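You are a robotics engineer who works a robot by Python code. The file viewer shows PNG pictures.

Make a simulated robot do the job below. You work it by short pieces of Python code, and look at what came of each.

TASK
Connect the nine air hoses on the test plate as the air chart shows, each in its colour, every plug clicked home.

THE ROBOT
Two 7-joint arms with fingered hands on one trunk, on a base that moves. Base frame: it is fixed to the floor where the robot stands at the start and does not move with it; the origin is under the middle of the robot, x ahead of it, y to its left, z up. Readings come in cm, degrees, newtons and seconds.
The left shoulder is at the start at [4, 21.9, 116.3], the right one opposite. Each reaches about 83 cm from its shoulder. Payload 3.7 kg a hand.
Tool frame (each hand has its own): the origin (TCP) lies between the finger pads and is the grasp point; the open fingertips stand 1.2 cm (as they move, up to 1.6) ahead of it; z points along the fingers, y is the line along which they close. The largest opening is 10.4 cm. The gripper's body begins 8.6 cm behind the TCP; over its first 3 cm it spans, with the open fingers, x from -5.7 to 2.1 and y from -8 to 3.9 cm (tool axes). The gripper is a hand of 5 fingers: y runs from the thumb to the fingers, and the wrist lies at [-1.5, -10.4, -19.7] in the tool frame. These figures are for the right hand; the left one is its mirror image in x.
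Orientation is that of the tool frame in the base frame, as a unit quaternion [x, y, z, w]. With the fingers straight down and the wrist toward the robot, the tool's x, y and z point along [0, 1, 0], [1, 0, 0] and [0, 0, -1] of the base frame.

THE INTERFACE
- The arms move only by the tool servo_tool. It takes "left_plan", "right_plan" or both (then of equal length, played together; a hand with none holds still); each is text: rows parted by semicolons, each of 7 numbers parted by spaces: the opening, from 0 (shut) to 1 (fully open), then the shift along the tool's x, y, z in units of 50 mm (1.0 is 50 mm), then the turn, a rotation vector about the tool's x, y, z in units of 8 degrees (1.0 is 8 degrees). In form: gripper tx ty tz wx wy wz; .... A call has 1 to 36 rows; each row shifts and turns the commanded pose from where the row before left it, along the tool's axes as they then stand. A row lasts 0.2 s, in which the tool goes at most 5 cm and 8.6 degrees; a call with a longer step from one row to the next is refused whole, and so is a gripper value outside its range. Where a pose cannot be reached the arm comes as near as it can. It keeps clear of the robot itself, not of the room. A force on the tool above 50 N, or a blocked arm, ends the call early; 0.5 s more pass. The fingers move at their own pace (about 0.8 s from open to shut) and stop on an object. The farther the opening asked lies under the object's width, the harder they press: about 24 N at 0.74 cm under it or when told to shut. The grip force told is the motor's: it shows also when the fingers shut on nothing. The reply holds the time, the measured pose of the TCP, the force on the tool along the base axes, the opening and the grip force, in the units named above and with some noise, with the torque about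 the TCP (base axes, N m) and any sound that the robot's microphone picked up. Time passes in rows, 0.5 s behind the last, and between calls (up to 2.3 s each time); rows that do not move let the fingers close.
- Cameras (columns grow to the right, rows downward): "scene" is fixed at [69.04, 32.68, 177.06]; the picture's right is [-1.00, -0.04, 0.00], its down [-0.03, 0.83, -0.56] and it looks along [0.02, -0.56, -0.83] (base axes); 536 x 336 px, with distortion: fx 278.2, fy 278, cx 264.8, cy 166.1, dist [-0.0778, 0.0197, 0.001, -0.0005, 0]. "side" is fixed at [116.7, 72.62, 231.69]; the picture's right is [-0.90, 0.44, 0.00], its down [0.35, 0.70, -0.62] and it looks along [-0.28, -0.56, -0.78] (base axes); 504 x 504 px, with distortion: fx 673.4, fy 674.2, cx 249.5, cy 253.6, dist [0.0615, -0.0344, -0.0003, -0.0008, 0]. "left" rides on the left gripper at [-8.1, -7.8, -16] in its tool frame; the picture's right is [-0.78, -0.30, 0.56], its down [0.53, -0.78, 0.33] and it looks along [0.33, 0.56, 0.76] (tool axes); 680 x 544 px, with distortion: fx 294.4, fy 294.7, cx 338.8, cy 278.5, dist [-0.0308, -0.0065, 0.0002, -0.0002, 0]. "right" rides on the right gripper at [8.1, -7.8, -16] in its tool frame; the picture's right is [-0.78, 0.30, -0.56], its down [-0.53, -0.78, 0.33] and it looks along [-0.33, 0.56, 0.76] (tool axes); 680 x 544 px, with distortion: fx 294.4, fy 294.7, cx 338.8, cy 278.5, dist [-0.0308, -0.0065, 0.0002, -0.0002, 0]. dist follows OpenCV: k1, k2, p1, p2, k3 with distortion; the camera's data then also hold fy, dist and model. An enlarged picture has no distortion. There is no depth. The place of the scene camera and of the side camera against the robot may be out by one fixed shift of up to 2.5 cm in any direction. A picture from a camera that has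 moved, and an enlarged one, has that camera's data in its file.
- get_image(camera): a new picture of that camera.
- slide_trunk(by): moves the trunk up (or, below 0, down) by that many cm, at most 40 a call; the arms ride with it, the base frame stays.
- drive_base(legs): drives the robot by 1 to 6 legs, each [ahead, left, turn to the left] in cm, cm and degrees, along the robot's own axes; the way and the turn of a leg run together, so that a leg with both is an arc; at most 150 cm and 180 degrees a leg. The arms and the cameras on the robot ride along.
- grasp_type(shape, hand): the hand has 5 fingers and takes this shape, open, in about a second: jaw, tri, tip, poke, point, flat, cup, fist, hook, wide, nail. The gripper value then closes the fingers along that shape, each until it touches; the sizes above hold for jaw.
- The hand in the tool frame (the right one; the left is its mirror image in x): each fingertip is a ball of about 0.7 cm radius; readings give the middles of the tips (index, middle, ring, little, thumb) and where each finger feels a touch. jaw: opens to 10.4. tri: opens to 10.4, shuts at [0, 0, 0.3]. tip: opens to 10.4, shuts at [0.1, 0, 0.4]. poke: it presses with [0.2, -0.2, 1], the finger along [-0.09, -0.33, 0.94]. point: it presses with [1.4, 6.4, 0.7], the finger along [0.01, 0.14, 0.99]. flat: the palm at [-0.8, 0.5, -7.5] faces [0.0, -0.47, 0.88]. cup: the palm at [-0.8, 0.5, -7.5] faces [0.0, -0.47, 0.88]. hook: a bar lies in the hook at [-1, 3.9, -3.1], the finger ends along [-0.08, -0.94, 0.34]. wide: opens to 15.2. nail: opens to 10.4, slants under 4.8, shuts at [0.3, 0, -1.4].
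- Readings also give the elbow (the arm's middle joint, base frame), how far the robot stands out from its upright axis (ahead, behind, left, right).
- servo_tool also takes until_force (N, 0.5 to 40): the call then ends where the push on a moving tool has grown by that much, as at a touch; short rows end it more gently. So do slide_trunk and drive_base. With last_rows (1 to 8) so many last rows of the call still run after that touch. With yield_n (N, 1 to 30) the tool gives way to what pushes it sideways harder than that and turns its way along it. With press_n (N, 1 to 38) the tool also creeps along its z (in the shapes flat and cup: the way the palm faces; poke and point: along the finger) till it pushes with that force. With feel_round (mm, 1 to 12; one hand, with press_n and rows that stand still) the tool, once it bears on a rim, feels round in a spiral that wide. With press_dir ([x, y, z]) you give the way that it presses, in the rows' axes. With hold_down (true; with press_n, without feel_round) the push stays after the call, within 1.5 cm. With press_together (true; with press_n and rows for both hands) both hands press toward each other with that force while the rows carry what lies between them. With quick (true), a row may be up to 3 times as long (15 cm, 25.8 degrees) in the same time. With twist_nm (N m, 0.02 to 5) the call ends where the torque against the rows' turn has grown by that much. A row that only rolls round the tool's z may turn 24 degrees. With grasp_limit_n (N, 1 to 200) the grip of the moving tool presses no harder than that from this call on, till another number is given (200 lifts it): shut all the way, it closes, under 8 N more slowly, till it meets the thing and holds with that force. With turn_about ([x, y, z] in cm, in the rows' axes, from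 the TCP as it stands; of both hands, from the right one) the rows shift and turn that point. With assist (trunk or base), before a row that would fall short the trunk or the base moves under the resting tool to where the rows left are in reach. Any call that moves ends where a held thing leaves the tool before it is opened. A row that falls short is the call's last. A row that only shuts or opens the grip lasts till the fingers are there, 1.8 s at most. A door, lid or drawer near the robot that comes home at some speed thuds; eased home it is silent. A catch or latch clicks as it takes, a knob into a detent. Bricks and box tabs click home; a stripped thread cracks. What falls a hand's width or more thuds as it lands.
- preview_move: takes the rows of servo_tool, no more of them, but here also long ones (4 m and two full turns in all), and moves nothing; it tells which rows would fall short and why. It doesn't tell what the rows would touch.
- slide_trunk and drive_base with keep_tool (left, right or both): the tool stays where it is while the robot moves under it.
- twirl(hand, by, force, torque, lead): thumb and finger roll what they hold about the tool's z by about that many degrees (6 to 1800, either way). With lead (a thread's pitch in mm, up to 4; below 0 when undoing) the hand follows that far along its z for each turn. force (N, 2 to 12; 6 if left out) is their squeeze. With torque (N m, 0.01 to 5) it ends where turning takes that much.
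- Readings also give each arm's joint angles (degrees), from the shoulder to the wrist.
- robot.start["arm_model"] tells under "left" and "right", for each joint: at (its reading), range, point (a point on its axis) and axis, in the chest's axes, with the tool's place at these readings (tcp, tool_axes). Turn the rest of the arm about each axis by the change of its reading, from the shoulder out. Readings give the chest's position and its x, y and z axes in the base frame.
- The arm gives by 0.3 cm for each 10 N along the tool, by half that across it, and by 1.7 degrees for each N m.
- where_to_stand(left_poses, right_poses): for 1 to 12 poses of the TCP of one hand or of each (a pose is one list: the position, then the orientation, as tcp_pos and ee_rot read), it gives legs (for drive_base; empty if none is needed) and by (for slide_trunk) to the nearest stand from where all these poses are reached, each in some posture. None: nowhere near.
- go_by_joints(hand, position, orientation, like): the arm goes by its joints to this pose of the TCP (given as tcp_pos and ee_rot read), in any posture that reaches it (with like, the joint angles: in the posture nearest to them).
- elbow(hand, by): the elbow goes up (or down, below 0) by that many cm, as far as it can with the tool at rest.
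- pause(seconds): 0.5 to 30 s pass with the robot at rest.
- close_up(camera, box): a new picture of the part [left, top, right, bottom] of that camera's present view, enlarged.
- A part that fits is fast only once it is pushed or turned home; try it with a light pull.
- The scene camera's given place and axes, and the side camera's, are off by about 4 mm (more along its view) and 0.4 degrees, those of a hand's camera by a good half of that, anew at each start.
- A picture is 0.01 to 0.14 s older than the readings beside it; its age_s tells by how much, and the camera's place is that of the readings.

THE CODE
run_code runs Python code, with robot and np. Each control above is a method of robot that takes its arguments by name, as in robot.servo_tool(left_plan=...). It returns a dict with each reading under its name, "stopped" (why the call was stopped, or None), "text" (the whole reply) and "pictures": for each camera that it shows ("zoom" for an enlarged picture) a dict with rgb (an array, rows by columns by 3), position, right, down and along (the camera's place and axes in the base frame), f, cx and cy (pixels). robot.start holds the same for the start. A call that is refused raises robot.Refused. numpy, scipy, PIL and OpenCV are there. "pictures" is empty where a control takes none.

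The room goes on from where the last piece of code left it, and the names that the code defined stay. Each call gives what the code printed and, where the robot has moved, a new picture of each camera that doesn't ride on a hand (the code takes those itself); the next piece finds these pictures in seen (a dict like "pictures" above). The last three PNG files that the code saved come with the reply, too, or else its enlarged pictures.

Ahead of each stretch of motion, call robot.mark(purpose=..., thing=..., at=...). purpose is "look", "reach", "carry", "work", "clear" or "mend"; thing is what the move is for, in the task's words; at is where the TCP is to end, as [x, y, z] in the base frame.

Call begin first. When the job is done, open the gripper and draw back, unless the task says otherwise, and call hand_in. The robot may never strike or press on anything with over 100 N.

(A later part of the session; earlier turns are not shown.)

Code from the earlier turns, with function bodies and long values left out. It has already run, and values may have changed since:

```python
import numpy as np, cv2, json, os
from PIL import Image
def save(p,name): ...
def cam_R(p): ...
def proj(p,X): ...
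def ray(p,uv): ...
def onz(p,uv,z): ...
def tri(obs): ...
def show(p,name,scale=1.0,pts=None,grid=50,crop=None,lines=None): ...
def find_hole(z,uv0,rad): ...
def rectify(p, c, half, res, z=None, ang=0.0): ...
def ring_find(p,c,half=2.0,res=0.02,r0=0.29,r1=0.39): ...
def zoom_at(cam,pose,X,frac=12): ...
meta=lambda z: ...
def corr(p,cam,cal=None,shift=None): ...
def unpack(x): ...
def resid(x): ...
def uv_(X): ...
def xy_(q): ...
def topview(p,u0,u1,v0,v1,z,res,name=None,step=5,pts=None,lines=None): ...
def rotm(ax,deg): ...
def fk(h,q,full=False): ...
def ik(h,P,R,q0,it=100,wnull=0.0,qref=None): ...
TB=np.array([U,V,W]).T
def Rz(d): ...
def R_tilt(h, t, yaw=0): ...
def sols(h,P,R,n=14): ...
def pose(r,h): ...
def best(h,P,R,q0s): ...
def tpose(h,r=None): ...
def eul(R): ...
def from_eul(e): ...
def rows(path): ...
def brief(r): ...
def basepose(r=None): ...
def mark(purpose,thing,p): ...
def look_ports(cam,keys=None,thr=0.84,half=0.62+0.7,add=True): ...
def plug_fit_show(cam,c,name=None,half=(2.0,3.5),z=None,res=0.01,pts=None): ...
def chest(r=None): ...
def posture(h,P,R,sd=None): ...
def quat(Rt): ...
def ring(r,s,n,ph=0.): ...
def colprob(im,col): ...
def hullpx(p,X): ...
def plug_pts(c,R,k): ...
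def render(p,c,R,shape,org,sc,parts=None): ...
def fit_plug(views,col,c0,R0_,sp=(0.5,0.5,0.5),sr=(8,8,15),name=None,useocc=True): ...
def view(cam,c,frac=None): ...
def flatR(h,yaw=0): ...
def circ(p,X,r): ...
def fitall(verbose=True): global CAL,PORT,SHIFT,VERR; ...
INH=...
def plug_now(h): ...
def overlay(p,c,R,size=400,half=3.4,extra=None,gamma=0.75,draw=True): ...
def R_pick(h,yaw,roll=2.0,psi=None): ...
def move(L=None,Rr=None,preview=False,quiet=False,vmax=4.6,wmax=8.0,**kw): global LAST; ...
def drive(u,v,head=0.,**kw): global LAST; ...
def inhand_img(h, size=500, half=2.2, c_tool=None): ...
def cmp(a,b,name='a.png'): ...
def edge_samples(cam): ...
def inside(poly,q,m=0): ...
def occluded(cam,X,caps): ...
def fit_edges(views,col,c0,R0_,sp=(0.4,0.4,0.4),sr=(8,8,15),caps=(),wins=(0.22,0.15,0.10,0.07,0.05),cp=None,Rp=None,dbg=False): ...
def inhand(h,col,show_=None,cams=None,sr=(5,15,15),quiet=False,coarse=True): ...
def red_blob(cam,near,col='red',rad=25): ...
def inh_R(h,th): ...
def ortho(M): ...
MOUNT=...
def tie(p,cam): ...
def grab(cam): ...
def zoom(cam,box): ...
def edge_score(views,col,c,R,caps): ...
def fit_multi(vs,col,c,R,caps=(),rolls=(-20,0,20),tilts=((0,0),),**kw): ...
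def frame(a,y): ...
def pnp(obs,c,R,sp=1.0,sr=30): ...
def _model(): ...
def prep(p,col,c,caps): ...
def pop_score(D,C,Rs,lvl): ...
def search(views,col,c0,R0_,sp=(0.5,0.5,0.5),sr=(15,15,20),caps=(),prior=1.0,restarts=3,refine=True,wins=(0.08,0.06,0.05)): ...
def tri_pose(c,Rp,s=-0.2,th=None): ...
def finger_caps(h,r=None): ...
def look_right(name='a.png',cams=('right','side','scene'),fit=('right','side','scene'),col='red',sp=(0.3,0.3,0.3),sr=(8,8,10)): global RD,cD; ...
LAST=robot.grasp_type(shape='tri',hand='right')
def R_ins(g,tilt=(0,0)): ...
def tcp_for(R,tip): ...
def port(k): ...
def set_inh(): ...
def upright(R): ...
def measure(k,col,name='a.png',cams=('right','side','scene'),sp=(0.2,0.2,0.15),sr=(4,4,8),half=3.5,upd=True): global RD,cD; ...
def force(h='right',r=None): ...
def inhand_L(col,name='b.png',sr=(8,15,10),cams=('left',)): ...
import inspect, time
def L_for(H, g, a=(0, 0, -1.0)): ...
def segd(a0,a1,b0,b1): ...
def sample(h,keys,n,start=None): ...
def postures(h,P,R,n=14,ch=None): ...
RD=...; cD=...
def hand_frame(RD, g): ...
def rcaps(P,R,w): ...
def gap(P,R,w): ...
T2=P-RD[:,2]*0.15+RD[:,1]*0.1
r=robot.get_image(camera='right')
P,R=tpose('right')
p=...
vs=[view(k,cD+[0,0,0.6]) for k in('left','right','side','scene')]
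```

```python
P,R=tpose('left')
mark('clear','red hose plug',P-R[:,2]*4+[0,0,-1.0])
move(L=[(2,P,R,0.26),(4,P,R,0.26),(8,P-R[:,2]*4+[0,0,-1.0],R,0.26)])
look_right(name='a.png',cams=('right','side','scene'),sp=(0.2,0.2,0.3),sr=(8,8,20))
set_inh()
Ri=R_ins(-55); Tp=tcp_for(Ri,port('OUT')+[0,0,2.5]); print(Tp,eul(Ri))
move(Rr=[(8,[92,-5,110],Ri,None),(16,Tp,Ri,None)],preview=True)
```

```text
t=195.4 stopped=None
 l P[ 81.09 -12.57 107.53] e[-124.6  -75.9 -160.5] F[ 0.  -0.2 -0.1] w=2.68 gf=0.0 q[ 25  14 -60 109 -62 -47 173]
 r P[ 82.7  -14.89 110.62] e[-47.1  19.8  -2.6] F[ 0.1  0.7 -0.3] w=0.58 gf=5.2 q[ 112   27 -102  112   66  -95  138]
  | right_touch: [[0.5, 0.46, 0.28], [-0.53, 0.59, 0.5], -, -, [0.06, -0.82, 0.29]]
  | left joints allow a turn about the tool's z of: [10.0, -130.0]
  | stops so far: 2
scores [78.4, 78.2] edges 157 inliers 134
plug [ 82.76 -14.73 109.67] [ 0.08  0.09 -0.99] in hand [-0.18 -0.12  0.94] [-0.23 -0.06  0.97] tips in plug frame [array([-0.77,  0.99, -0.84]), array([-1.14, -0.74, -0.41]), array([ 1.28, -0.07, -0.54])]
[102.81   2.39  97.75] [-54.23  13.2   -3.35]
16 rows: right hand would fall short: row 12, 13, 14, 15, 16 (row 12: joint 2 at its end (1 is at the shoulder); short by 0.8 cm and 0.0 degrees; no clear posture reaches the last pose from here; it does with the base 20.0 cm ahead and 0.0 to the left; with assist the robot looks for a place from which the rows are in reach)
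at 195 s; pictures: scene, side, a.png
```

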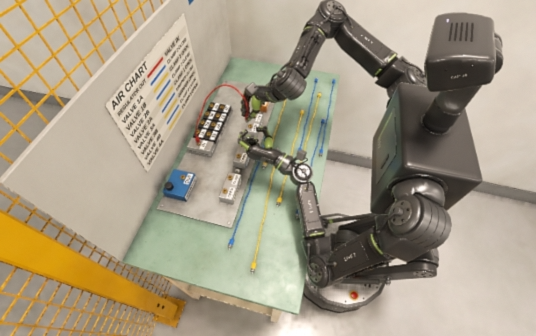

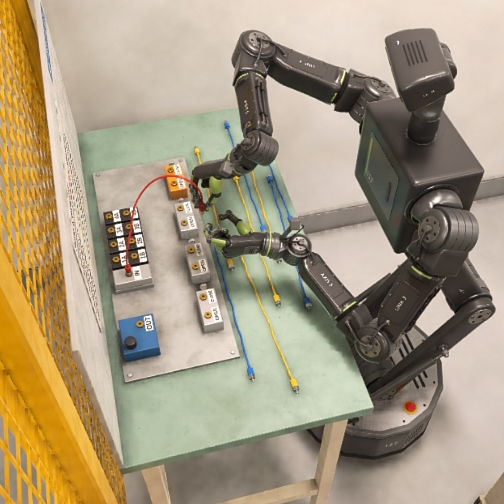

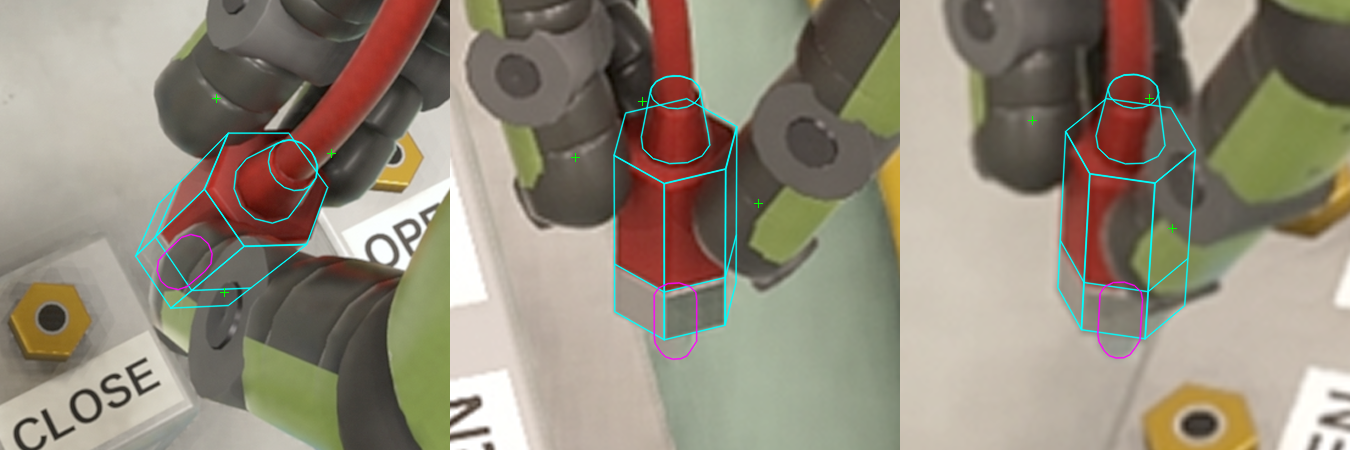

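```python
def chest_at(u,v,z=None):
    c,A=chest(); b,_=basepose(); c=c+TB@(np.array([u,v,0])-b)
    if z is not None: c=np.r_[c[:2],z]
    return c,A
for g in(-20,-30,-40):
    Ri=R_ins(g); Tp=tcp_for(Ri,port('OUT')+[0,0,2.5])
    move(Rr=[(8,[92,-5,110],Ri,None),(16,Tp,Ri,None),(18,Tp-[0,0,4.5],Ri,None)],preview=True)
for v in(-6,2,8,14):
    for g in(-30,-45,-60):
        Ri=R_ins(g); Tp=tcp_for(Ri,port('OUT')+[0,0,-1])
        print(v,g,[(o[0],o[1]) for o in postures('right',Tp,Ri,4,chest_at(31.4,v)) if o[1][5]<0][:1])
```

```text
18 rows: right hand would fall short: row 16, 18 (row 16: joint 2 at its end (1 is at the shoulder); short by 0.9 cm and 0.0 degrees; no clear posture reaches the last pose from here; it does with the base 10.0 cm ahead and 0.0 to the left; with assist the robot looks for a place from which the rows are in reach)
18 rows: right hand would fall short: row 15, 16, 18 (row 15: joint 2 at its end (1 is at the shoulder); short by 1.4 cm and 0.0 degrees; no clear posture reaches the last pose from here; it does with the base 10.0 cm ahead and 0.0 to the left; with assist the robot looks for a place from which the rows are in reach)
18 rows: right hand would fall short: row 14, 15, 16 (row 14: joint 2 at its end (1 is at the shoulder); short by 1.7 cm and 0.0 degrees; no clear posture reaches the last pose from here; it does with the base 10.0 cm ahead and 0.0 to the left; with assist the robot looks for a place from which the rows are in reach)
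-6 -30 []
-6 -45 []
-6 -60 []
2 -30 [(17, array([ 76.,  -6., -75.,  34.,  32., -65.,  83.]))]
2 -45 []
2 -60 []
8 -30 [(28, array([ 74.,   5., -74.,  48.,  32., -67.,  82.]))]
8 -45 [(21, array([ 76.,  -2., -75.,  38.,  29., -74.,  95.]))]
8 -60 []
14 -30 [(37, array([ 73.,  14., -72.,  55.,  33., -67.,  80.]))]
14 -45 [(32, array([ 74.,   9., -74.,  49.,  29., -75.,  93.]))]
14 -60 [(23, array([ 77.,  -0., -74.,  35.,  28., -81., 103.]))]
at 195 s; pictures: scene, side
```

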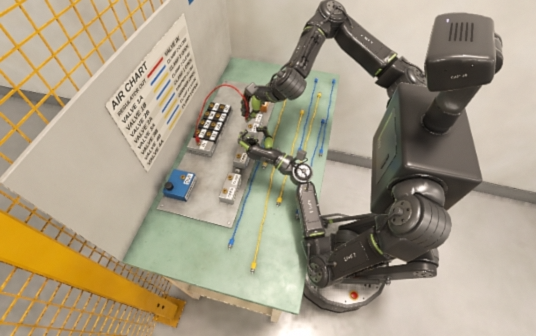

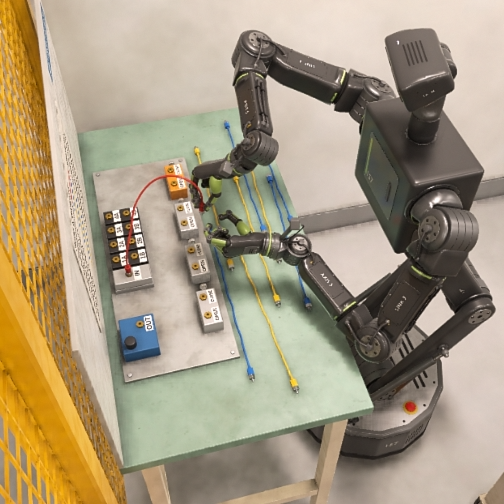

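```python
mark('carry','red hose plug to REGULATOR OUT',tpose('right')[0]+[0.8,16,0])
drive(32.2,10.0)
for g in(-35,-42):
    Ri=R_ins(g); Tp=tcp_for(Ri,port('OUT')+[0,0,2.5])
    move(Rr=[(8,[95,2,107],Ri,None),(16,Tp,Ri,None),(18,Tp-[0,0,4.5],Ri,None)],preview=True)
```

```text
base (array([32.55,  9.67,  0.  ]), -12.1) [33.88, 2.51, 121.24]
t=197.4 stopped=None
 l P[ 81.92   2.74 107.49] e[-125.5  -75.7 -160.7] F[1.3 0.2 0.6] w=2.68 gf=0.0 q[ 25  14 -60 109 -62 -47 173]
 r P[ 83.36   0.43 110.53] e[-47.7  19.7  -2.7] F[-0.1  0.7  0.5] w=0.58 gf=5.6 q[ 112   27 -102  112   66  -95  138]
  | right_touch: [[0.52, 0.46, 0.32], [-0.45, 0.51, 0.46], -, -, [0.01, -0.8, 0.28]]
  | stops so far: 2
18 rows: every row is in reach
18 rows: every row is in reach
at 197 s; pictures: scene, side
```

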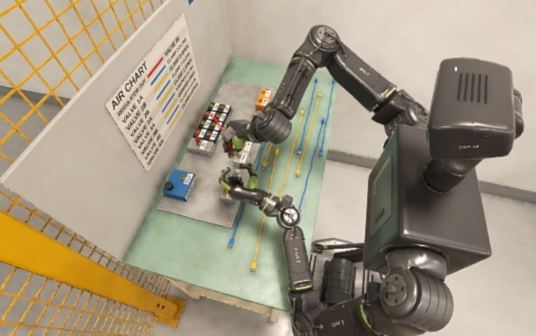

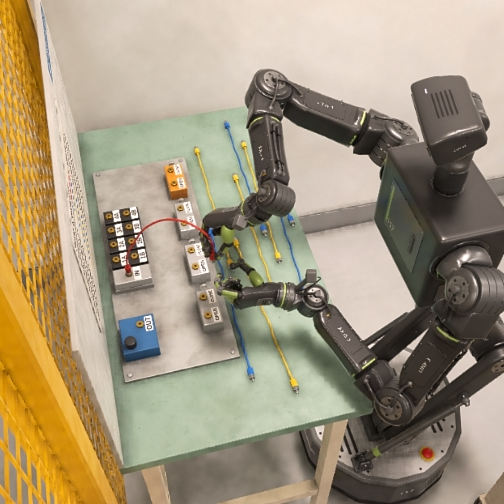

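```python
print(np.array(LAST['left_fingertips']))
Ri=R_ins(-42); Tp=tcp_for(Ri,port('OUT')+[0,0,2.5])
P,R=tpose('left'); Rh=R_tilt('left',0,0); Ph=np.array([79.4,20.3,94.])
KL=[(5,P-R[:,2]*5+[0,0,0.5],R_tilt('left',-88,30),None),(14,[79,17,104],R_tilt('left',-35,10),None),(22,Ph,Rh,0.25)]
KR=[(3,tpose('right')[0]+[0.5,-0.3,0.5],None,None),(13,[97,2,107],Ri,None),(22,Tp,Ri,None)]
if move(L=KL,Rr=KR,preview=True):
    mark('carry','red hose plug to REGULATOR OUT',Tp)
    move(L=KL,Rr=KR)
    measure('OUT','red'); save(grab('right'),'b.png')
```

```text
[[-0.23  2.04 -1.38]
 [ 0.86 -0.32 -4.68]
 [ 2.47 -0.69 -5.57]
 [ 3.54 -0.84 -6.21]
 [-0.16 -2.03 -1.58]]
22 rows: every row is in reach
t=202.8 stopped=None
 l P[79.64 20.24 94.19] e[-0.2 -0.2 -0. ] F[ 0.8 -0.1  0. ] w=2.68 gf=0.2 q[ 69  39 -81 118  38 -85  78]
 r P[102.9    2.46  97.72] e[-41.3  13.4  -3.5] F[0.5 0.  0.5] w=0.58 gf=5.0 q[  92    5 -107   51   59  -68  104]
  | right_touch: [[0.5, 0.42, 0.25], [-0.51, 0.61, 0.52], -, -, [0.06, -0.86, 0.31]]
  | left joints allow a turn about the tool's z of: [230.0, -100.0]
  | right joints allow a turn about the tool's z of: [20.0, -60.0]
  | stops so far: 2
scores [45.5, 45.4] edges 101 inliers 78
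axis [ 0.01 -0.02 -1.  ] in hand [-0.15 -0.1   0.8 ] [-0.24 -0.04  0.97] tip-port [0.12 0.   2.62]
at 203 s; pictures: scene, side, a.png, b.png
```

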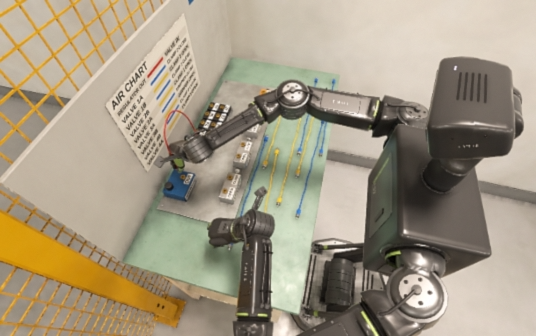

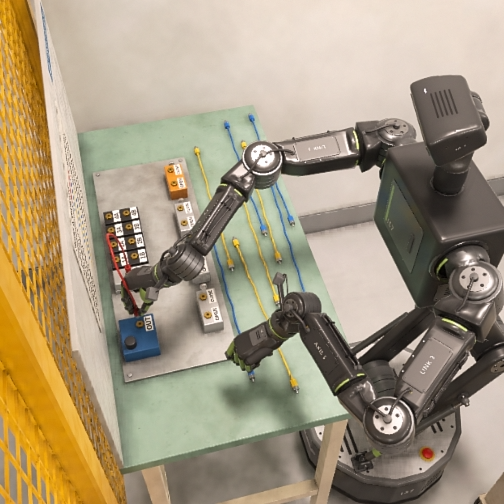

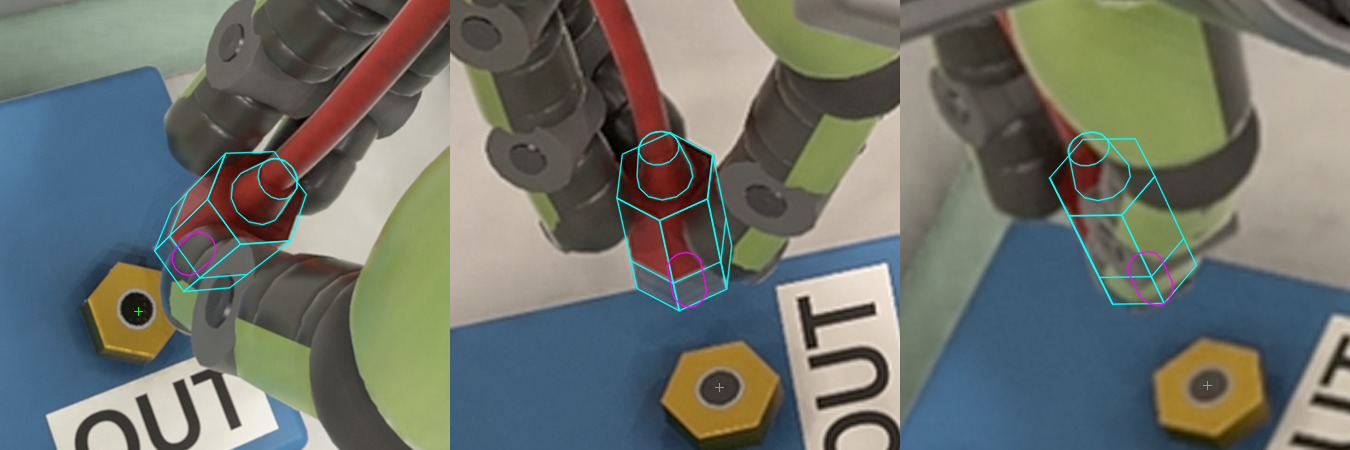

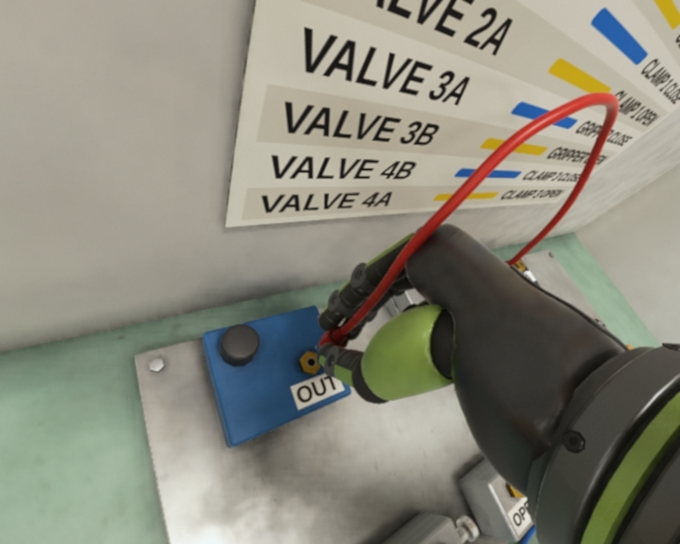

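```python
Ri=upright(tpose('right')[1]); Tp=tcp_for(Ri,port('OUT')+[-0.03,0,0.4])
mark('work','red hose plug into REGULATOR OUT',Tp-[0,0,1.5])
move(Rr=[(6,Tp,Ri,None)])
measure('OUT','red');
```

```text
t=204.5 stopped=None
 l P[79.64 20.24 94.19] e[-0.2 -0.2 -0. ] F[ 0.1  0.6 -0.5] w=2.68 gf=0.0 q[ 69  39 -81 118  38 -85  78]
 r P[102.82   2.22  95.6 ] e[-41.7  14.   -2. ] F[ 0.4  0.5 -0.1] w=0.58 gf=5.3 q[  89    5 -106   50   58  -66  104]
  | right_touch: [[0.51, 0.47, 0.32], [-0.45, 0.61, 0.45], -, -, [0.0, -0.84, 0.31]]
  | right joints allow a turn about the tool's z of: [20.0, -60.0]
  | stops so far: 2
scores [38.8, 38.4] edges 97 inliers 83
axis [ 0.01 -0.   -1.  ] in hand [-0.11 -0.17  1.01] [-0.24 -0.02  0.97] tip-port [ 0.04 -0.07  0.3 ]
at 204 s; pictures: scene, side, a.png
```

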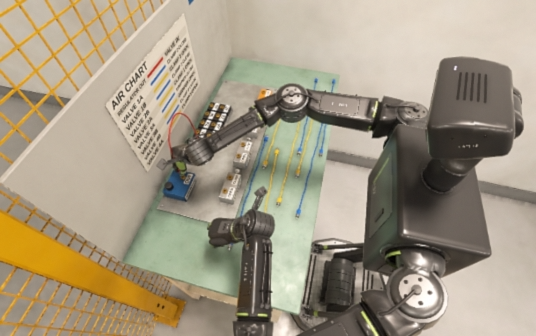

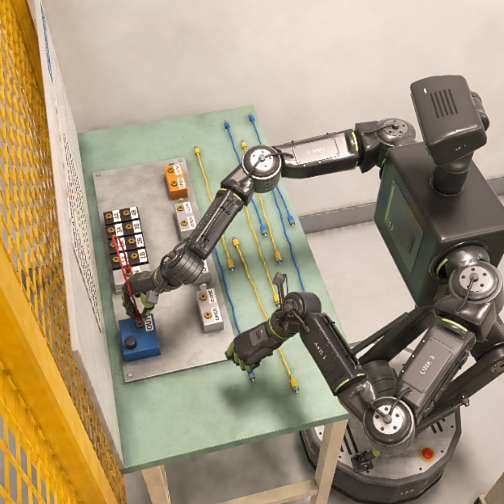

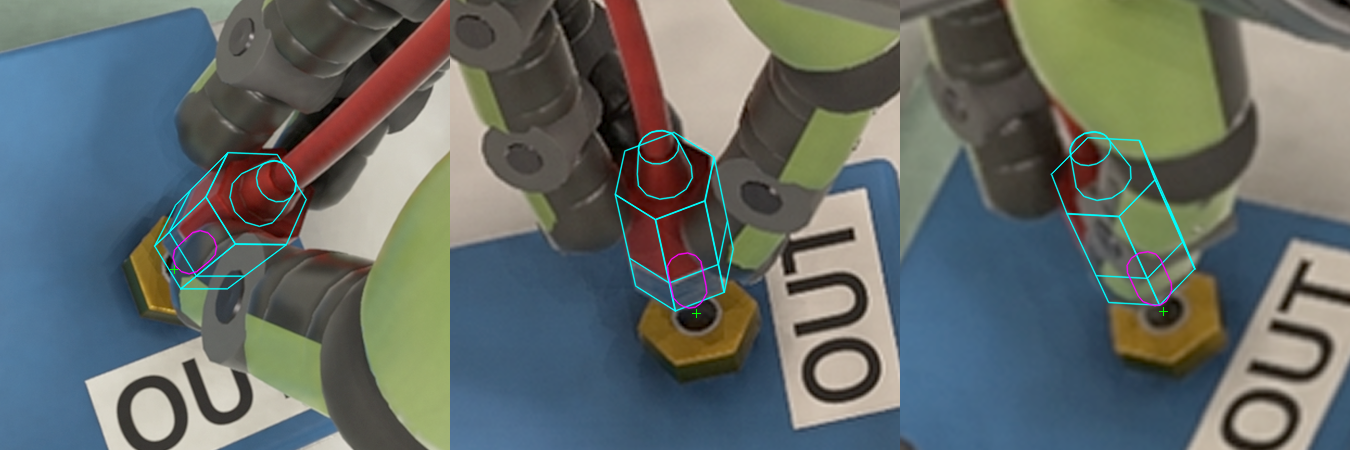

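```python
P,R=tpose('right')
move(Rr=[(4,P+[-0.05,0.06,-0.9],R,None),(10,P+[-0.15,0.06,-2.15],R,None)],until_force=14)
print(force())
measure('OUT','red',upd=False,sp=(0.2,0.2,0.3));
```

```text
t=206.8 stopped=None
 l P[79.64 20.25 94.18] e[-0.2 -0.2 -0. ] F[-0.  -0.3  1.6] w=2.68 gf=0.2 q[ 69  39 -82 118  37 -85  78]
 r P[102.68   2.33  93.96] e[-41.5  13.8  -2.2] F[0.4 0.4 9.2] w=0.69 gf=7.5 q[  87    4 -108   48   57  -64  105]
  | right_touch: [[0.56, 0.4, 0.28], [-0.62, 0.68, 0.52], -, -, [-0.07, -0.78, 0.36]]
  | right joints allow a turn about the tool's z of: [20.0, -60.0]
  | heard: snap
  | stops so far: 2
[0.43 0.4  9.2 ]
scores [31.3, 30.4] edges 75 inliers 60
axis [ 0.1   0.01 -0.99] in hand [-0.08 -0.2   1.21] [-0.16  0.03  0.99] tip-port [ 0.18  0.15 -1.51]
at 207 s; pictures: scene, side, a.png
```

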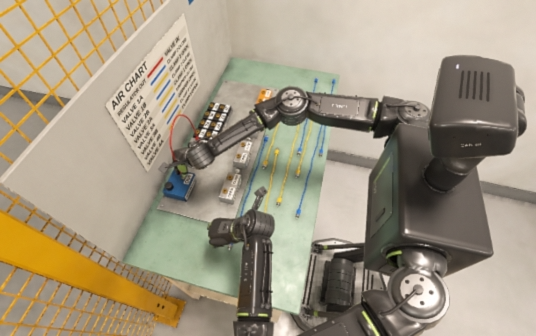

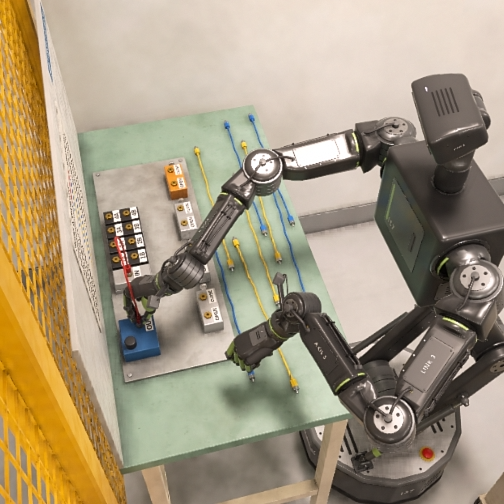

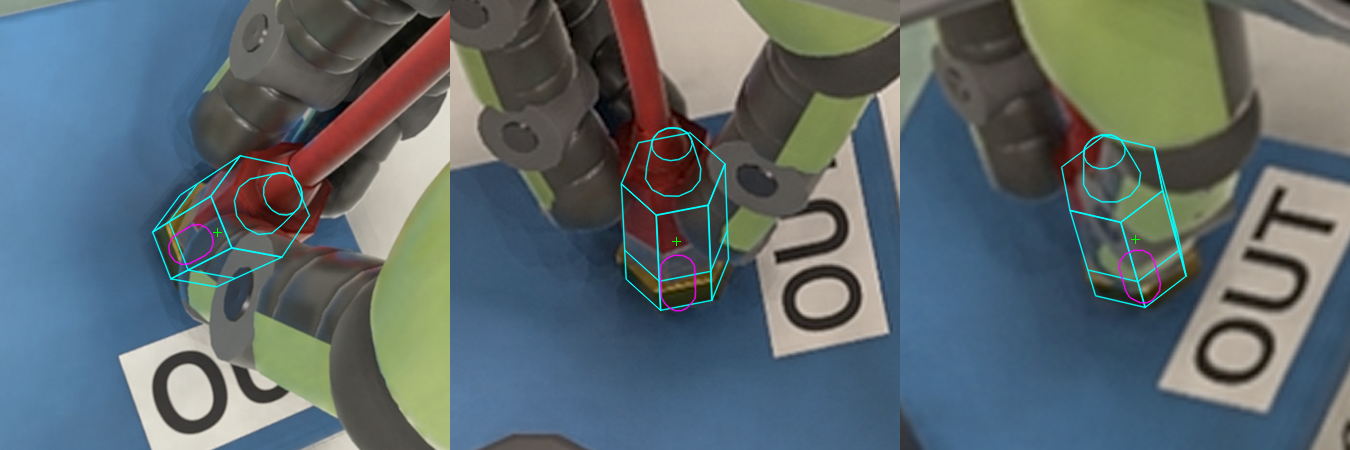

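```python
P,R=tpose('right'); Pseat=P.copy()
move(Rr=[(3,P+[0.03,0,0.78],R,None),(5,P+[0.03,0,0.78],R,None)])
print(force(),tpose('right')[0]-Pseat)
```

```text
t=208.2 stopped=None
 l P[79.67 20.23 94.19] e[-0.2 -0.2 -0. ] F[ 0.8 -0.4  0. ] w=2.68 gf=0.0 q[ 69  39 -82 118  37 -85  78]
 r P[102.71   2.37  94.07] e[-41.7  13.5  -2. ] F[ 0.6 -0.8 -1. ] w=0.54 gf=7.2 q[  88    4 -108   49   57  -65  105]
  | left_mean force: [0.07, 0.36, -0.17]
  | right_mean force: [2.02, -1.07, -0.96]
  | right_touch: [[0.47, 0.4, 0.26], [-0.5, 0.58, 0.53], -, -, [0.02, -0.85, 0.26]]
  | right joints allow a turn about the tool's z of: [20.0, -60.0]
  | stops so far: 2
[ 2.2  -0.62 -0.96] [0.02 0.04 0.11]
at 208 s; pictures: scene, side
```

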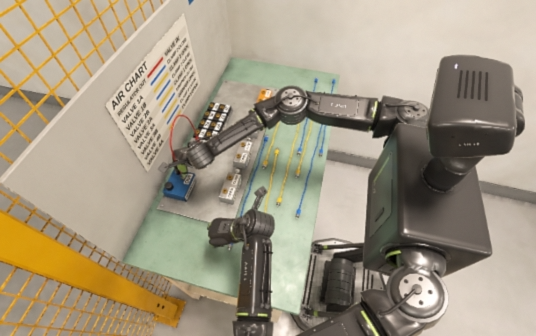

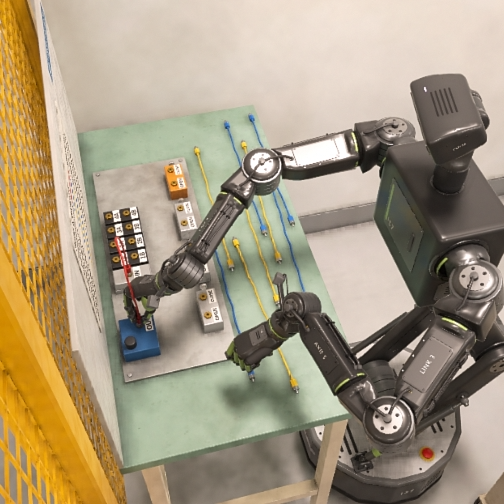

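```python
P,R=tpose('right')
move(Rr=[(2,P+[0.05,0,0.25],R,None),(4,P+[0.05,0,0.25],R,None)])
print(force(),tpose('right')[0]-Pseat)
# measure the next plug under the left hand
cB=np.array([79.4,19.5,86.7]); RB=flatR('left',0)
vs=[view(k,cB) for k in('left','side','scene')]
cB,RB=search(vs,'blue',cB,RB,sp=(0.15,0.4,0.4),sr=(8,3,20),restarts=2); print(cB,RB)
Image.fromarray(np.hstack([overlay(v,cB,RB,450,3) for v in vs])).save('a.png')
```

```text
t=209.1 stopped=None
 l P[79.67 20.2  94.18] e[-0.2 -0.2 -0. ] F[ 0.3 -0.   1.3] w=2.68 gf=0.0 q[ 69  39 -82 118  37 -85  78]
 r P[102.76   2.43  94.17] e[-41.7  13.3  -2.1] F[ 1.8 -0.8 -5. ] w=0.51 gf=7.9 q[  88    4 -107   49   57  -65  105]
  | left_mean force: [-0.01, 0.02, 0.07]
  | right_mean force: [0.69, -1.56, -4.61]
  | right_touch: [[0.5, 0.35, 0.37], [-0.59, 0.63, 0.44], -, -, [0.03, -0.76, 0.35]]
  | right joints allow a turn about the tool's z of: [20.0, -60.0]
  | stops so far: 2
[ 1.   -1.38 -4.61] [0.08 0.1  0.21]
scores [74.7, 74.7] edges 196 inliers 151
[79.64 19.34 86.63] [[-0.06  1.   -0.07]
 [ 0.    0.07  1.  ]
 [ 1.    0.06 -0.01]]
at 209 s; pictures: scene, side, a.png
```

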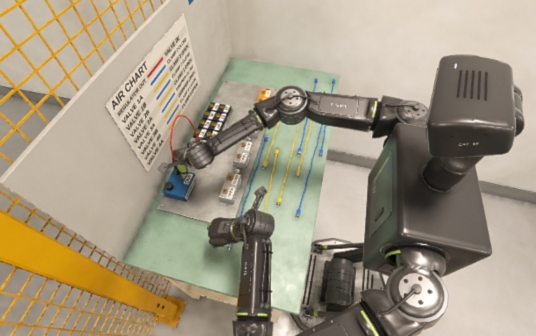

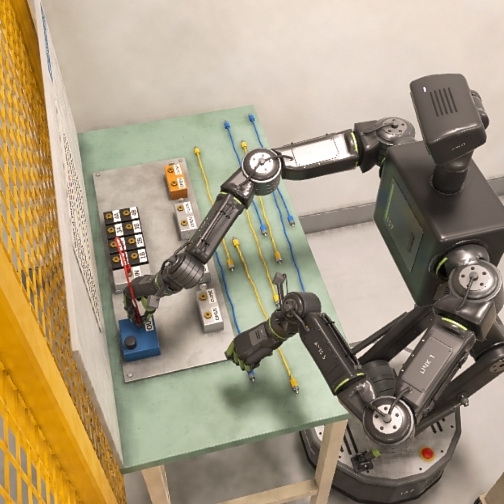

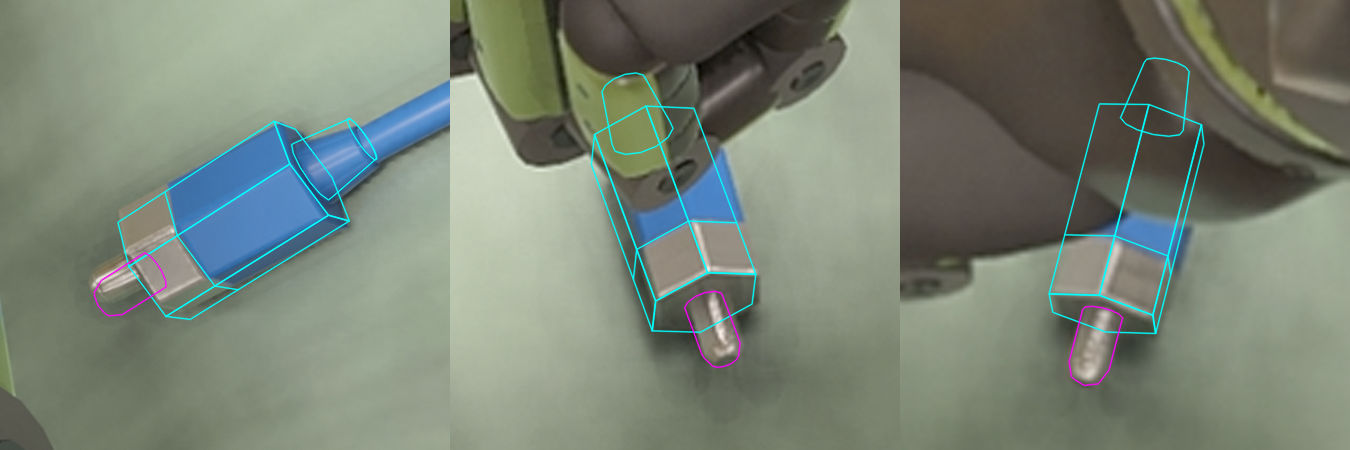

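```python
def pick_pose(cB,RB,s=0.75):
    yaw=np.degrees(np.arctan2(-RB[0,2],RB[1,2])); R=R_tilt('left',0,yaw); q=cB+s*RB[:,2]; q[2]=86.0
    return q-R@np.array([-0.25,0,0]),R      # xy of the TCP; nails touch near z=85.4
Pk,Rk=pick_pose(cB,RB)
P,R=tpose('right'); xr=R[:,0].copy(); xr[2]=0; xr/=np.linalg.norm(xr)
Rw=R_tilt('right',-8,-20)
KR=[(2,P+[0,0,-0.25],R,0.26),(3,P+[0,0,-0.25],R,0.26),(6,P-xr*2.5+[0,0,2.0],R,None),(11,P-xr*7+[-3,0,6],R,None),(20,[80,2,102],Rw,0.25)]
KL=[(8,None,None,None),(20,Pk+[0,0,1.4],Rk,0.25)]
if move(L=KL,Rr=KR,preview=True):
    mark('clear','red hose plug in REGULATOR OUT',[80,2,102])
    move(L=KL,Rr=KR)
    vs=[view(k,cB) for k in('left','side','scene')]
    cB,RB=search(vs,'blue',cB,RB,sp=(0.1,0.2,0.2),sr=(5,3,20),restarts=2,caps=finger_caps('left'))
    P,R=tpose('left'); ft=[P+R@np.array(LAST['left_fingertips'][i]) for i in(0,4)]; print(cB,ft)
    Image.fromarray(np.hstack([overlay(v,cB,RB,450,3,extra=ft) for v in vs])).save('a.png')
```

```text
20 rows: every row is in reach
t=214.2 stopped=None
 l P[79.37 20.32 87.39] e[ 3.9  0.3 -0.1] F[-0.9 -0.1  0.7] w=2.68 gf=0.2 q[ 61  37 -85 114  27 -82  83]
 r P[ 79.79   1.8  102.18] e[-19.8   8.4  -0.2] F[-0.5 -0.7  0.9] w=2.58 gf=0.0 q[ 105   31 -107  119   58  -82  116]
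  | left joints allow a turn about the tool's z of: [230.0, -100.0]
  | right joints allow a turn about the tool's z of: [110.0, -70.0]
  | stops so far: 2
scores [24.9, 24.8] edges 162 inliers 153
[79.75 19.38 86.37] [array([81.42, 20.23, 88.77]), array([77.35, 20.02, 88.96])]
at 214 s; pictures: scene, side, a.png
```

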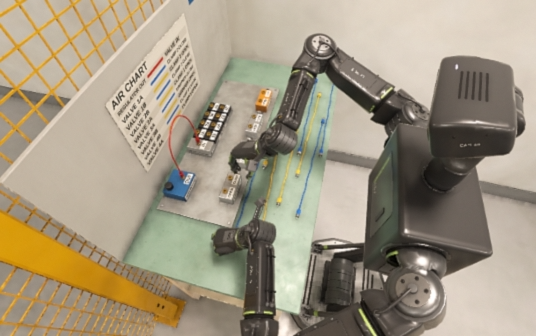

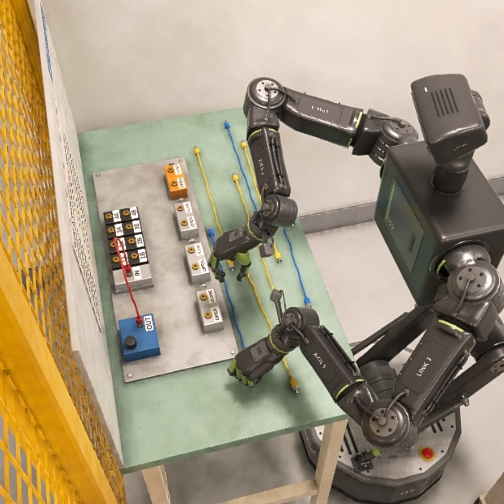

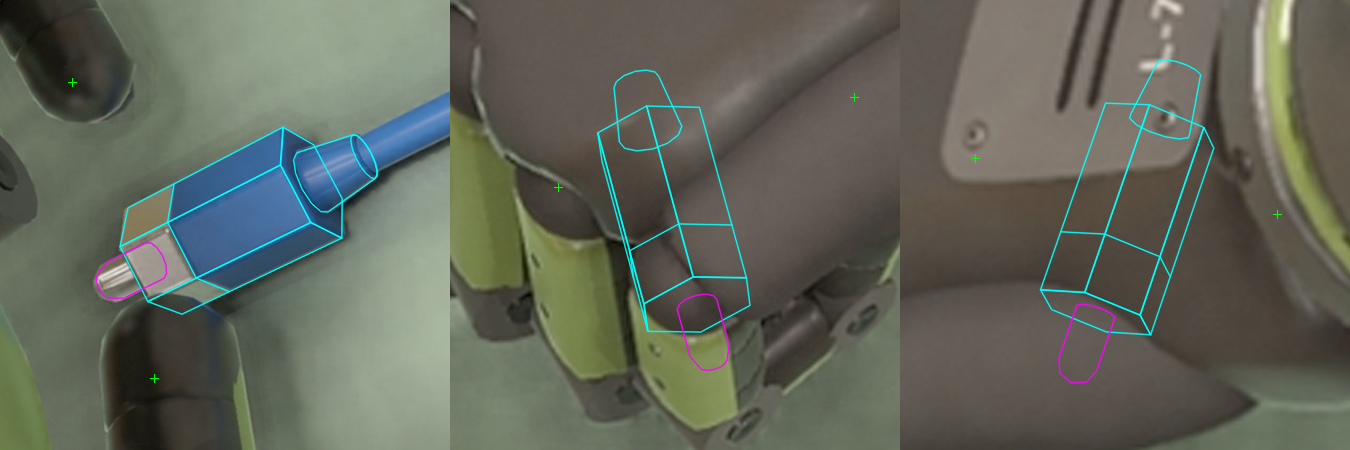

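```python
P,R=tpose('left')
mark('reach','blue hose, left plug',[79.55,20.3,85.4])
move(L=[(5,[79.53,20.28,85.0],R,0.25)],until_force=4)
P,R=tpose('left'); print(np.array(LAST['left_fingertips'])[[0,4]])
```

```text
t=216.2 stopped=stopped in row 5 (left hand): the force on the tool changed by as much as was asked; the commanded pose now lies on the row's line, as far along as the tool got
 l P[79.75 20.25 85.31] e[ 3.9  0.3 -0.2] F[-0.  -0.8  2.4] w=2.56 gf=0.0 q[ 60  36 -87 111  25 -80  84]
 r P[ 79.82   1.77 102.21] e[-19.8   8.4  -0.2] F[ 0.7  0.  -0.4] w=2.58 gf=0.1 q[ 104   31 -107  119   58  -82  116]
  | left_touch: [[-0.6, 1.42, -0.69], -, -, -, [-0.17, -2.04, -0.72]]
  | left joints allow a turn about the tool's z of: [220.0, -100.0]
  | stops so far: 2
  | stopped in row 5 (left hand): the force on the tool changed by as much as was asked; the commanded pose now lies on the row's line, as far along as the tool got
[[-0.15  1.92 -1.39]
 [-0.22 -2.08 -1.49]]
at 216 s; pictures: scene, side
```

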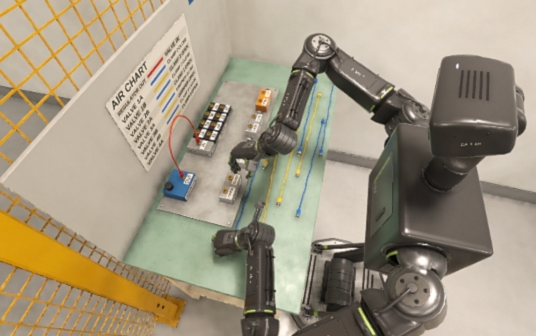

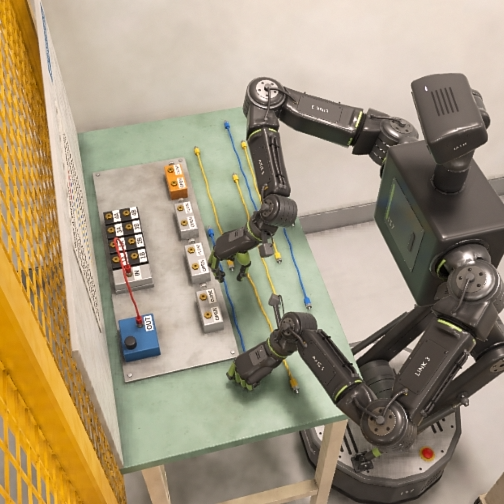

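```python
P,R=tpose('left')
move(L=[(1,P,R,0.0),(3,P,R,0.0)],grasp_limit_n=14)
P,R=tpose('left'); print(np.array(LAST['left_fingertips'])[[0,4]])
INH['left']=(R.T@(np.array([79.62,19.3,86.65])-P),R.T@RB)
inhand_L('blue',name='a.png');
```

```text
t=217.3 stopped=None
 l P[79.53 20.39 85.18] e[ 3.9  0.3 -0.1] F[-0.3 -0.3  1.5] w=1.27 gf=14.2 q[ 60  36 -87 111  25 -80  84]
 r P[ 79.83   1.79 102.21] e[-19.8   8.4  -0.2] F[ 0.1 -0.5 -0.2] w=2.58 gf=0.1 q[ 104   31 -107  119   58  -82  116]
  | left_mean force: [0.7, 0.0, 2.26]
  | left_touch: [[-0.31, 0.73, -1.59], -, -, -, [-0.32, -0.91, -1.4]]
  | right_mean force: [0.27, -0.06, -0.13]
  | left joints allow a turn about the tool's z of: [220.0, -100.0]
  | stops so far: 2
[[-0.29  1.04 -1.57]
 [-0.32 -1.42 -1.59]]
scores [43.6, 43.6] edges 98 inliers 91
left in hand [-1.01  0.06 -1.37] theta 90.3 swivel 3.7 axis [-0.    1.    0.01]
at 217 s; pictures: scene, side, a.png
```

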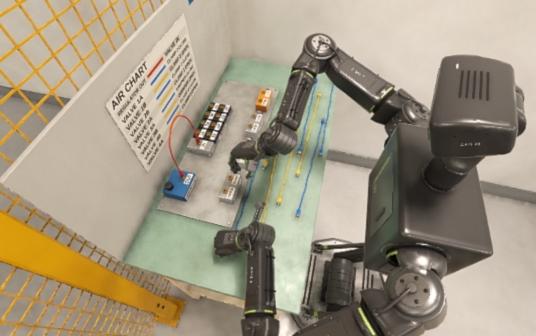

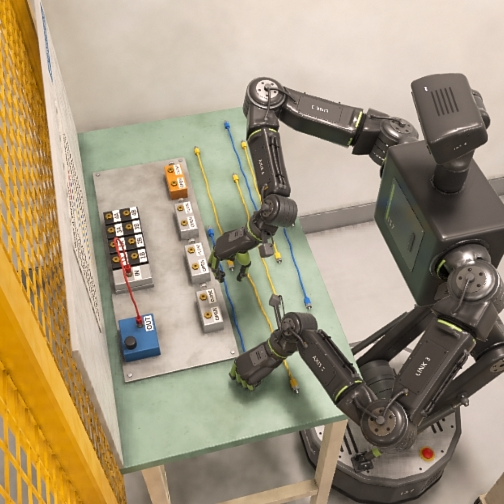

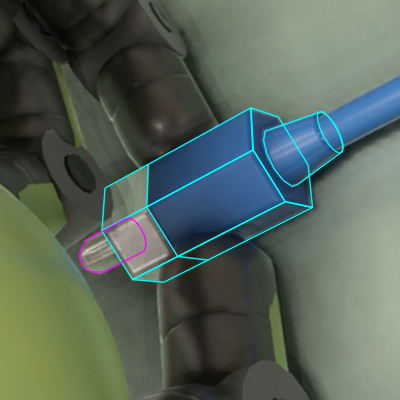

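```python
P,R=tpose('left')
def lift_keys(P,top,tilt=70,yaw=0):
    top=np.asarray(top,float); d=top-P
    return [(3,P+[0,0,1.8],R_tilt('left',3,yaw),None),(8,P+d*[0.1,0.1,0.22],R_tilt('left',0.4*tilt,yaw),None),(15,P+d*[0.55,0.55,0.62],R_tilt('left',0.8*tilt,yaw),None),(22,P+d*[0.95,0.95,0.93],R_tilt('left',0.98*tilt,yaw),None),(28,top,R_tilt('left',tilt,yaw),None)]
for tilt in(60,70,80):
  for yaw in (0,-15,15):
    print(tilt,yaw,end=' '); move(L=lift_keys(P,[79.4,21,131],tilt,yaw),preview=True)
    print([(o[0],o[1],o[2]) for o in postures('left',np.array([79.4,21,131]),R_tilt('left',tilt,yaw),2) if o[1][5]<0][:1])
```

```text
60 0 28 rows: every row is in reach
[(8, array([ 144.,    1., -117.,   87.,   86., -107.,   41.]), array([ 56.,  31., 147.]))]
60 -15 32 rows: every row is in reach
[(13, array([ 143.,   10., -110.,  100.,   78., -102.,   37.]), array([ 56.,  35., 147.]))]
60 15 28 rows: left hand would fall short: row 11, 12, 13, 14, 15 (row 11: the arm would meet the other arm; short by 1.1 cm and 2.0 degrees; another posture of the arm reaches the last pose; with assist the robot looks for a place from which the rows are in reach)
[(1, array([ 141.,   -6., -123.,   73.,   92., -114.,   43.]), array([ 57.,  27., 146.]))]
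70 0 28 rows: left hand would fall short: row 12, 13, 14, 15, 16, 17 (row 12: the arm would meet the other arm; short by 2.8 cm and 4.0 degrees; another posture of the arm reaches the last pose; with assist the robot looks for a place from which the rows are in reach)
[(6, array([ 144.,   -3., -120.,   88.,   83., -109.,   38.]), array([ 56.,  28., 147.]))]
70 -15 32 rows: every row is in reach
[(12, array([ 144.,    6., -114.,  102.,   75., -103.,   36.]), array([ 56.,  33., 147.]))]
70 15 28 rows: left hand would fall short: row 10, 11, 12, 13, 14, 15, 16, 17, 18 (row 10: the arm would meet the other arm; short by 0.8 cm and 1.0 degrees; another posture of the arm reaches the last pose; with assist the robot looks for a place from which the rows are in reach)
[(0, array([ 140.,  -11., -127.,   73.,   90., -115.,   37.]), array([ 57.,  24., 145.]))]
80 0 28 rows: left hand would fall short: row 11, 12, 13, 14, 15, 16, 17 (row 11: the arm would meet the other arm; short by 1.9 cm and 4.0 degrees; another posture of the arm reaches the last pose; with assist the robot looks for a place from which the rows are in reach)
[(4, array([ 143.,   -7., -124.,   89.,   80., -111.,   35.]), array([ 56.,  26., 146.]))]
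80 -15 32 rows: left hand would fall short: row 15, 16, 17, 18, 19, 20 (row 15: the arm would meet the other arm; short by 0.9 cm and 1.0 degrees; another posture of the arm reaches the last pose; with assist the robot looks for a place from which the rows are in reach)
[(10, array([ 144.,    2., -118.,  104.,   71., -105.,   36.]), array([ 56.,  31., 147.]))]
80 15 28 rows: left hand would fall short: row 10, 11, 12, 13, 14, 15, 17 (row 10: the arm would meet the other arm; short by 2.6 cm and 5.0 degrees; another posture of the arm reaches the last pose; with assist the robot looks for a place from which the rows are in reach)
[]
at 217 s; pictures: scene, side
```

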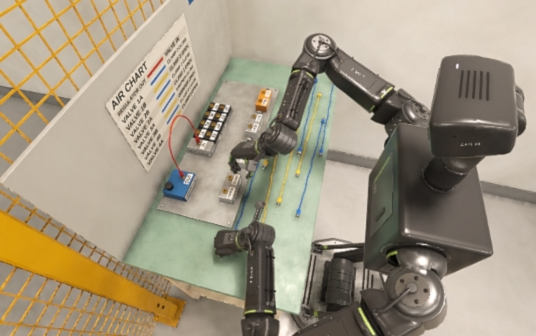

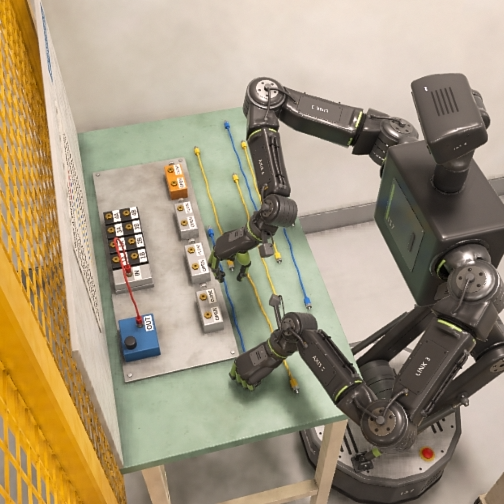

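```python
P,R=tpose('left'); top=np.array([79.2,23,129.5])
K=lift_keys(P,top,52,-8)
if move(L=K,preview=True):
    mark('carry','blue hose, lifted so its far plug stands',top)
    move(L=K,grasp_limit_n=30)
    print(np.array(LAST['left_fingertips'])[[0,4]])
    inhand_L('blue',name='a.png',sr=(8,25,10))
    save(grab('right'),'b.png')
```

```text
28 rows: every row is in reach
t=224.0 stopped=None
 l P[ 79.3   23.17 129.46] e[-7.9 52.1  0. ] F[-0.5  0.2 -0.9] w=0.76 gf=24.1 q[ 143   14 -111  100   83 -102   44]
 r P[ 79.8    1.68 102.23] e[-19.8   8.5  -0.3] F[0.4 0.5 0.2] w=2.58 gf=0.0 q[ 104   31 -107  119   58  -82  116]
  | left_touch: [[-0.14, 0.61, -1.42], -, -, -, [-0.31, -0.89, -1.37]]
  | left joints allow a turn about the tool's z of: [110.0, -70.0]
  | stops so far: 2
[[-0.28  1.02 -1.37]
 [-0.36 -1.32 -1.48]]
scores [45.8, 45.7] edges 92 inliers 88
left in hand [-0.94  0.1  -1.12] theta 95.9 swivel 0.3 axis [0.08 0.52 0.85]
at 224 s; pictures: scene, side, a.png, b.png
```

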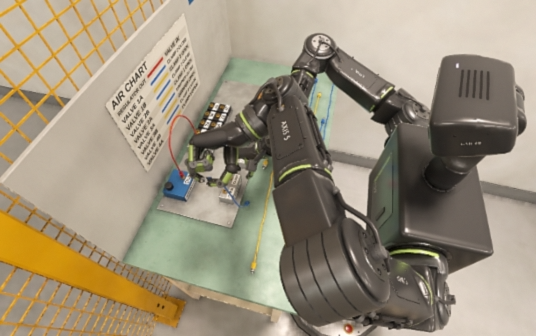

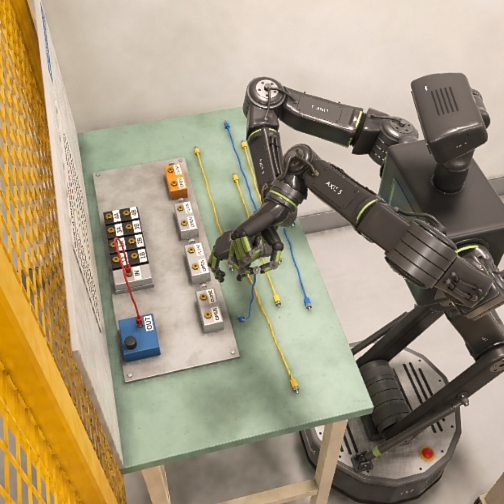

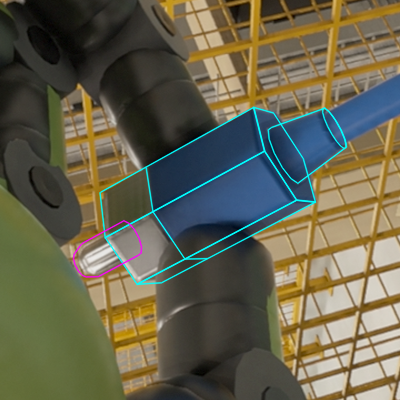

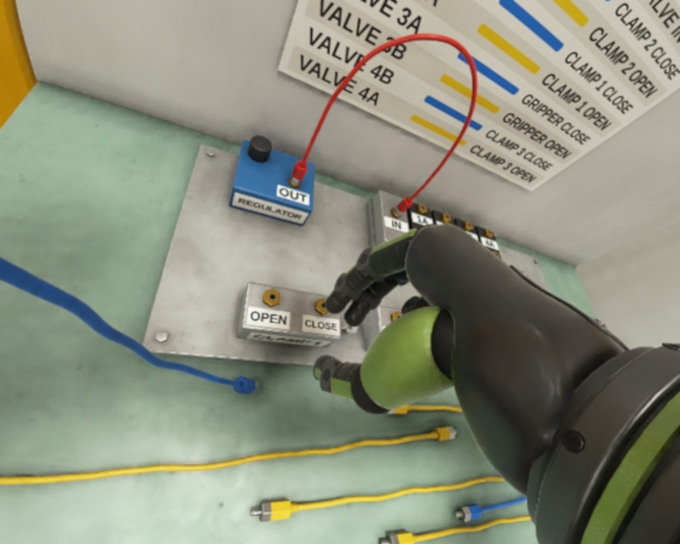

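```python
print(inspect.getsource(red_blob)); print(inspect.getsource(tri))
def px_to(cam,px,z):
    p=corr(grab(cam),cam); d=TB.T@ray(p,px) if 'ray' in globals() else None
    o=TB.T@p['position']; d=np.ravel(d); return o+d*(z-o[2])/d[2]
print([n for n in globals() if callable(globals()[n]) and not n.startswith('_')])
```

```text
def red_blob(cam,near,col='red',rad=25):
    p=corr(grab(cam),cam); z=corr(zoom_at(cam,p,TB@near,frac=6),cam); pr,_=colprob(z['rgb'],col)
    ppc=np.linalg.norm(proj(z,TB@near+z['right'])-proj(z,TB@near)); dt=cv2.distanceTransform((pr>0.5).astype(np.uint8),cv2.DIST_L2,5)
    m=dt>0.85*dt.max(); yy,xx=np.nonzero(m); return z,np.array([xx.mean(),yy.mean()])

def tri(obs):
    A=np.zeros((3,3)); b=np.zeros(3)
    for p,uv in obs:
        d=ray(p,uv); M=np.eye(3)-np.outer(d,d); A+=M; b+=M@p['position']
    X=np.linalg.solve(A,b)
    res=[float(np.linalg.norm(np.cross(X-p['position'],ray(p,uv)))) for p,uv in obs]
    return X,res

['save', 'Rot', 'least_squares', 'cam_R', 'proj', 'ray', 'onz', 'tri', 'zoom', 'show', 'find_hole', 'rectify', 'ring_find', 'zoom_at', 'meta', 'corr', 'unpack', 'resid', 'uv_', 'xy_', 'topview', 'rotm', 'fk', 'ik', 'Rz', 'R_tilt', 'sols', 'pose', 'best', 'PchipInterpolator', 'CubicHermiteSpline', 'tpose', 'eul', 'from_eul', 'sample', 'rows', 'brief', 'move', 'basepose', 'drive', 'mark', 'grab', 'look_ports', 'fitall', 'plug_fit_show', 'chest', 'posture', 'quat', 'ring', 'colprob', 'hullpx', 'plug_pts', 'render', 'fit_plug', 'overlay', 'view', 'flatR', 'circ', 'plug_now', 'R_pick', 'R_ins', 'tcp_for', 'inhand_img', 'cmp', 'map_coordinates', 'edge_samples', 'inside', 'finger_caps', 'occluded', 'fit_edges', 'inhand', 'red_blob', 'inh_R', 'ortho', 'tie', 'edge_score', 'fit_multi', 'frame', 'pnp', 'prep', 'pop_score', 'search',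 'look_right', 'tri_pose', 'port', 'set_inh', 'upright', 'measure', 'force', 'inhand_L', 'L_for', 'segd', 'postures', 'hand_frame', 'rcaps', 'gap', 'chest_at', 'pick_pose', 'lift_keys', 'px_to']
at 224 s; pictures: none, as the robot has not moved
```

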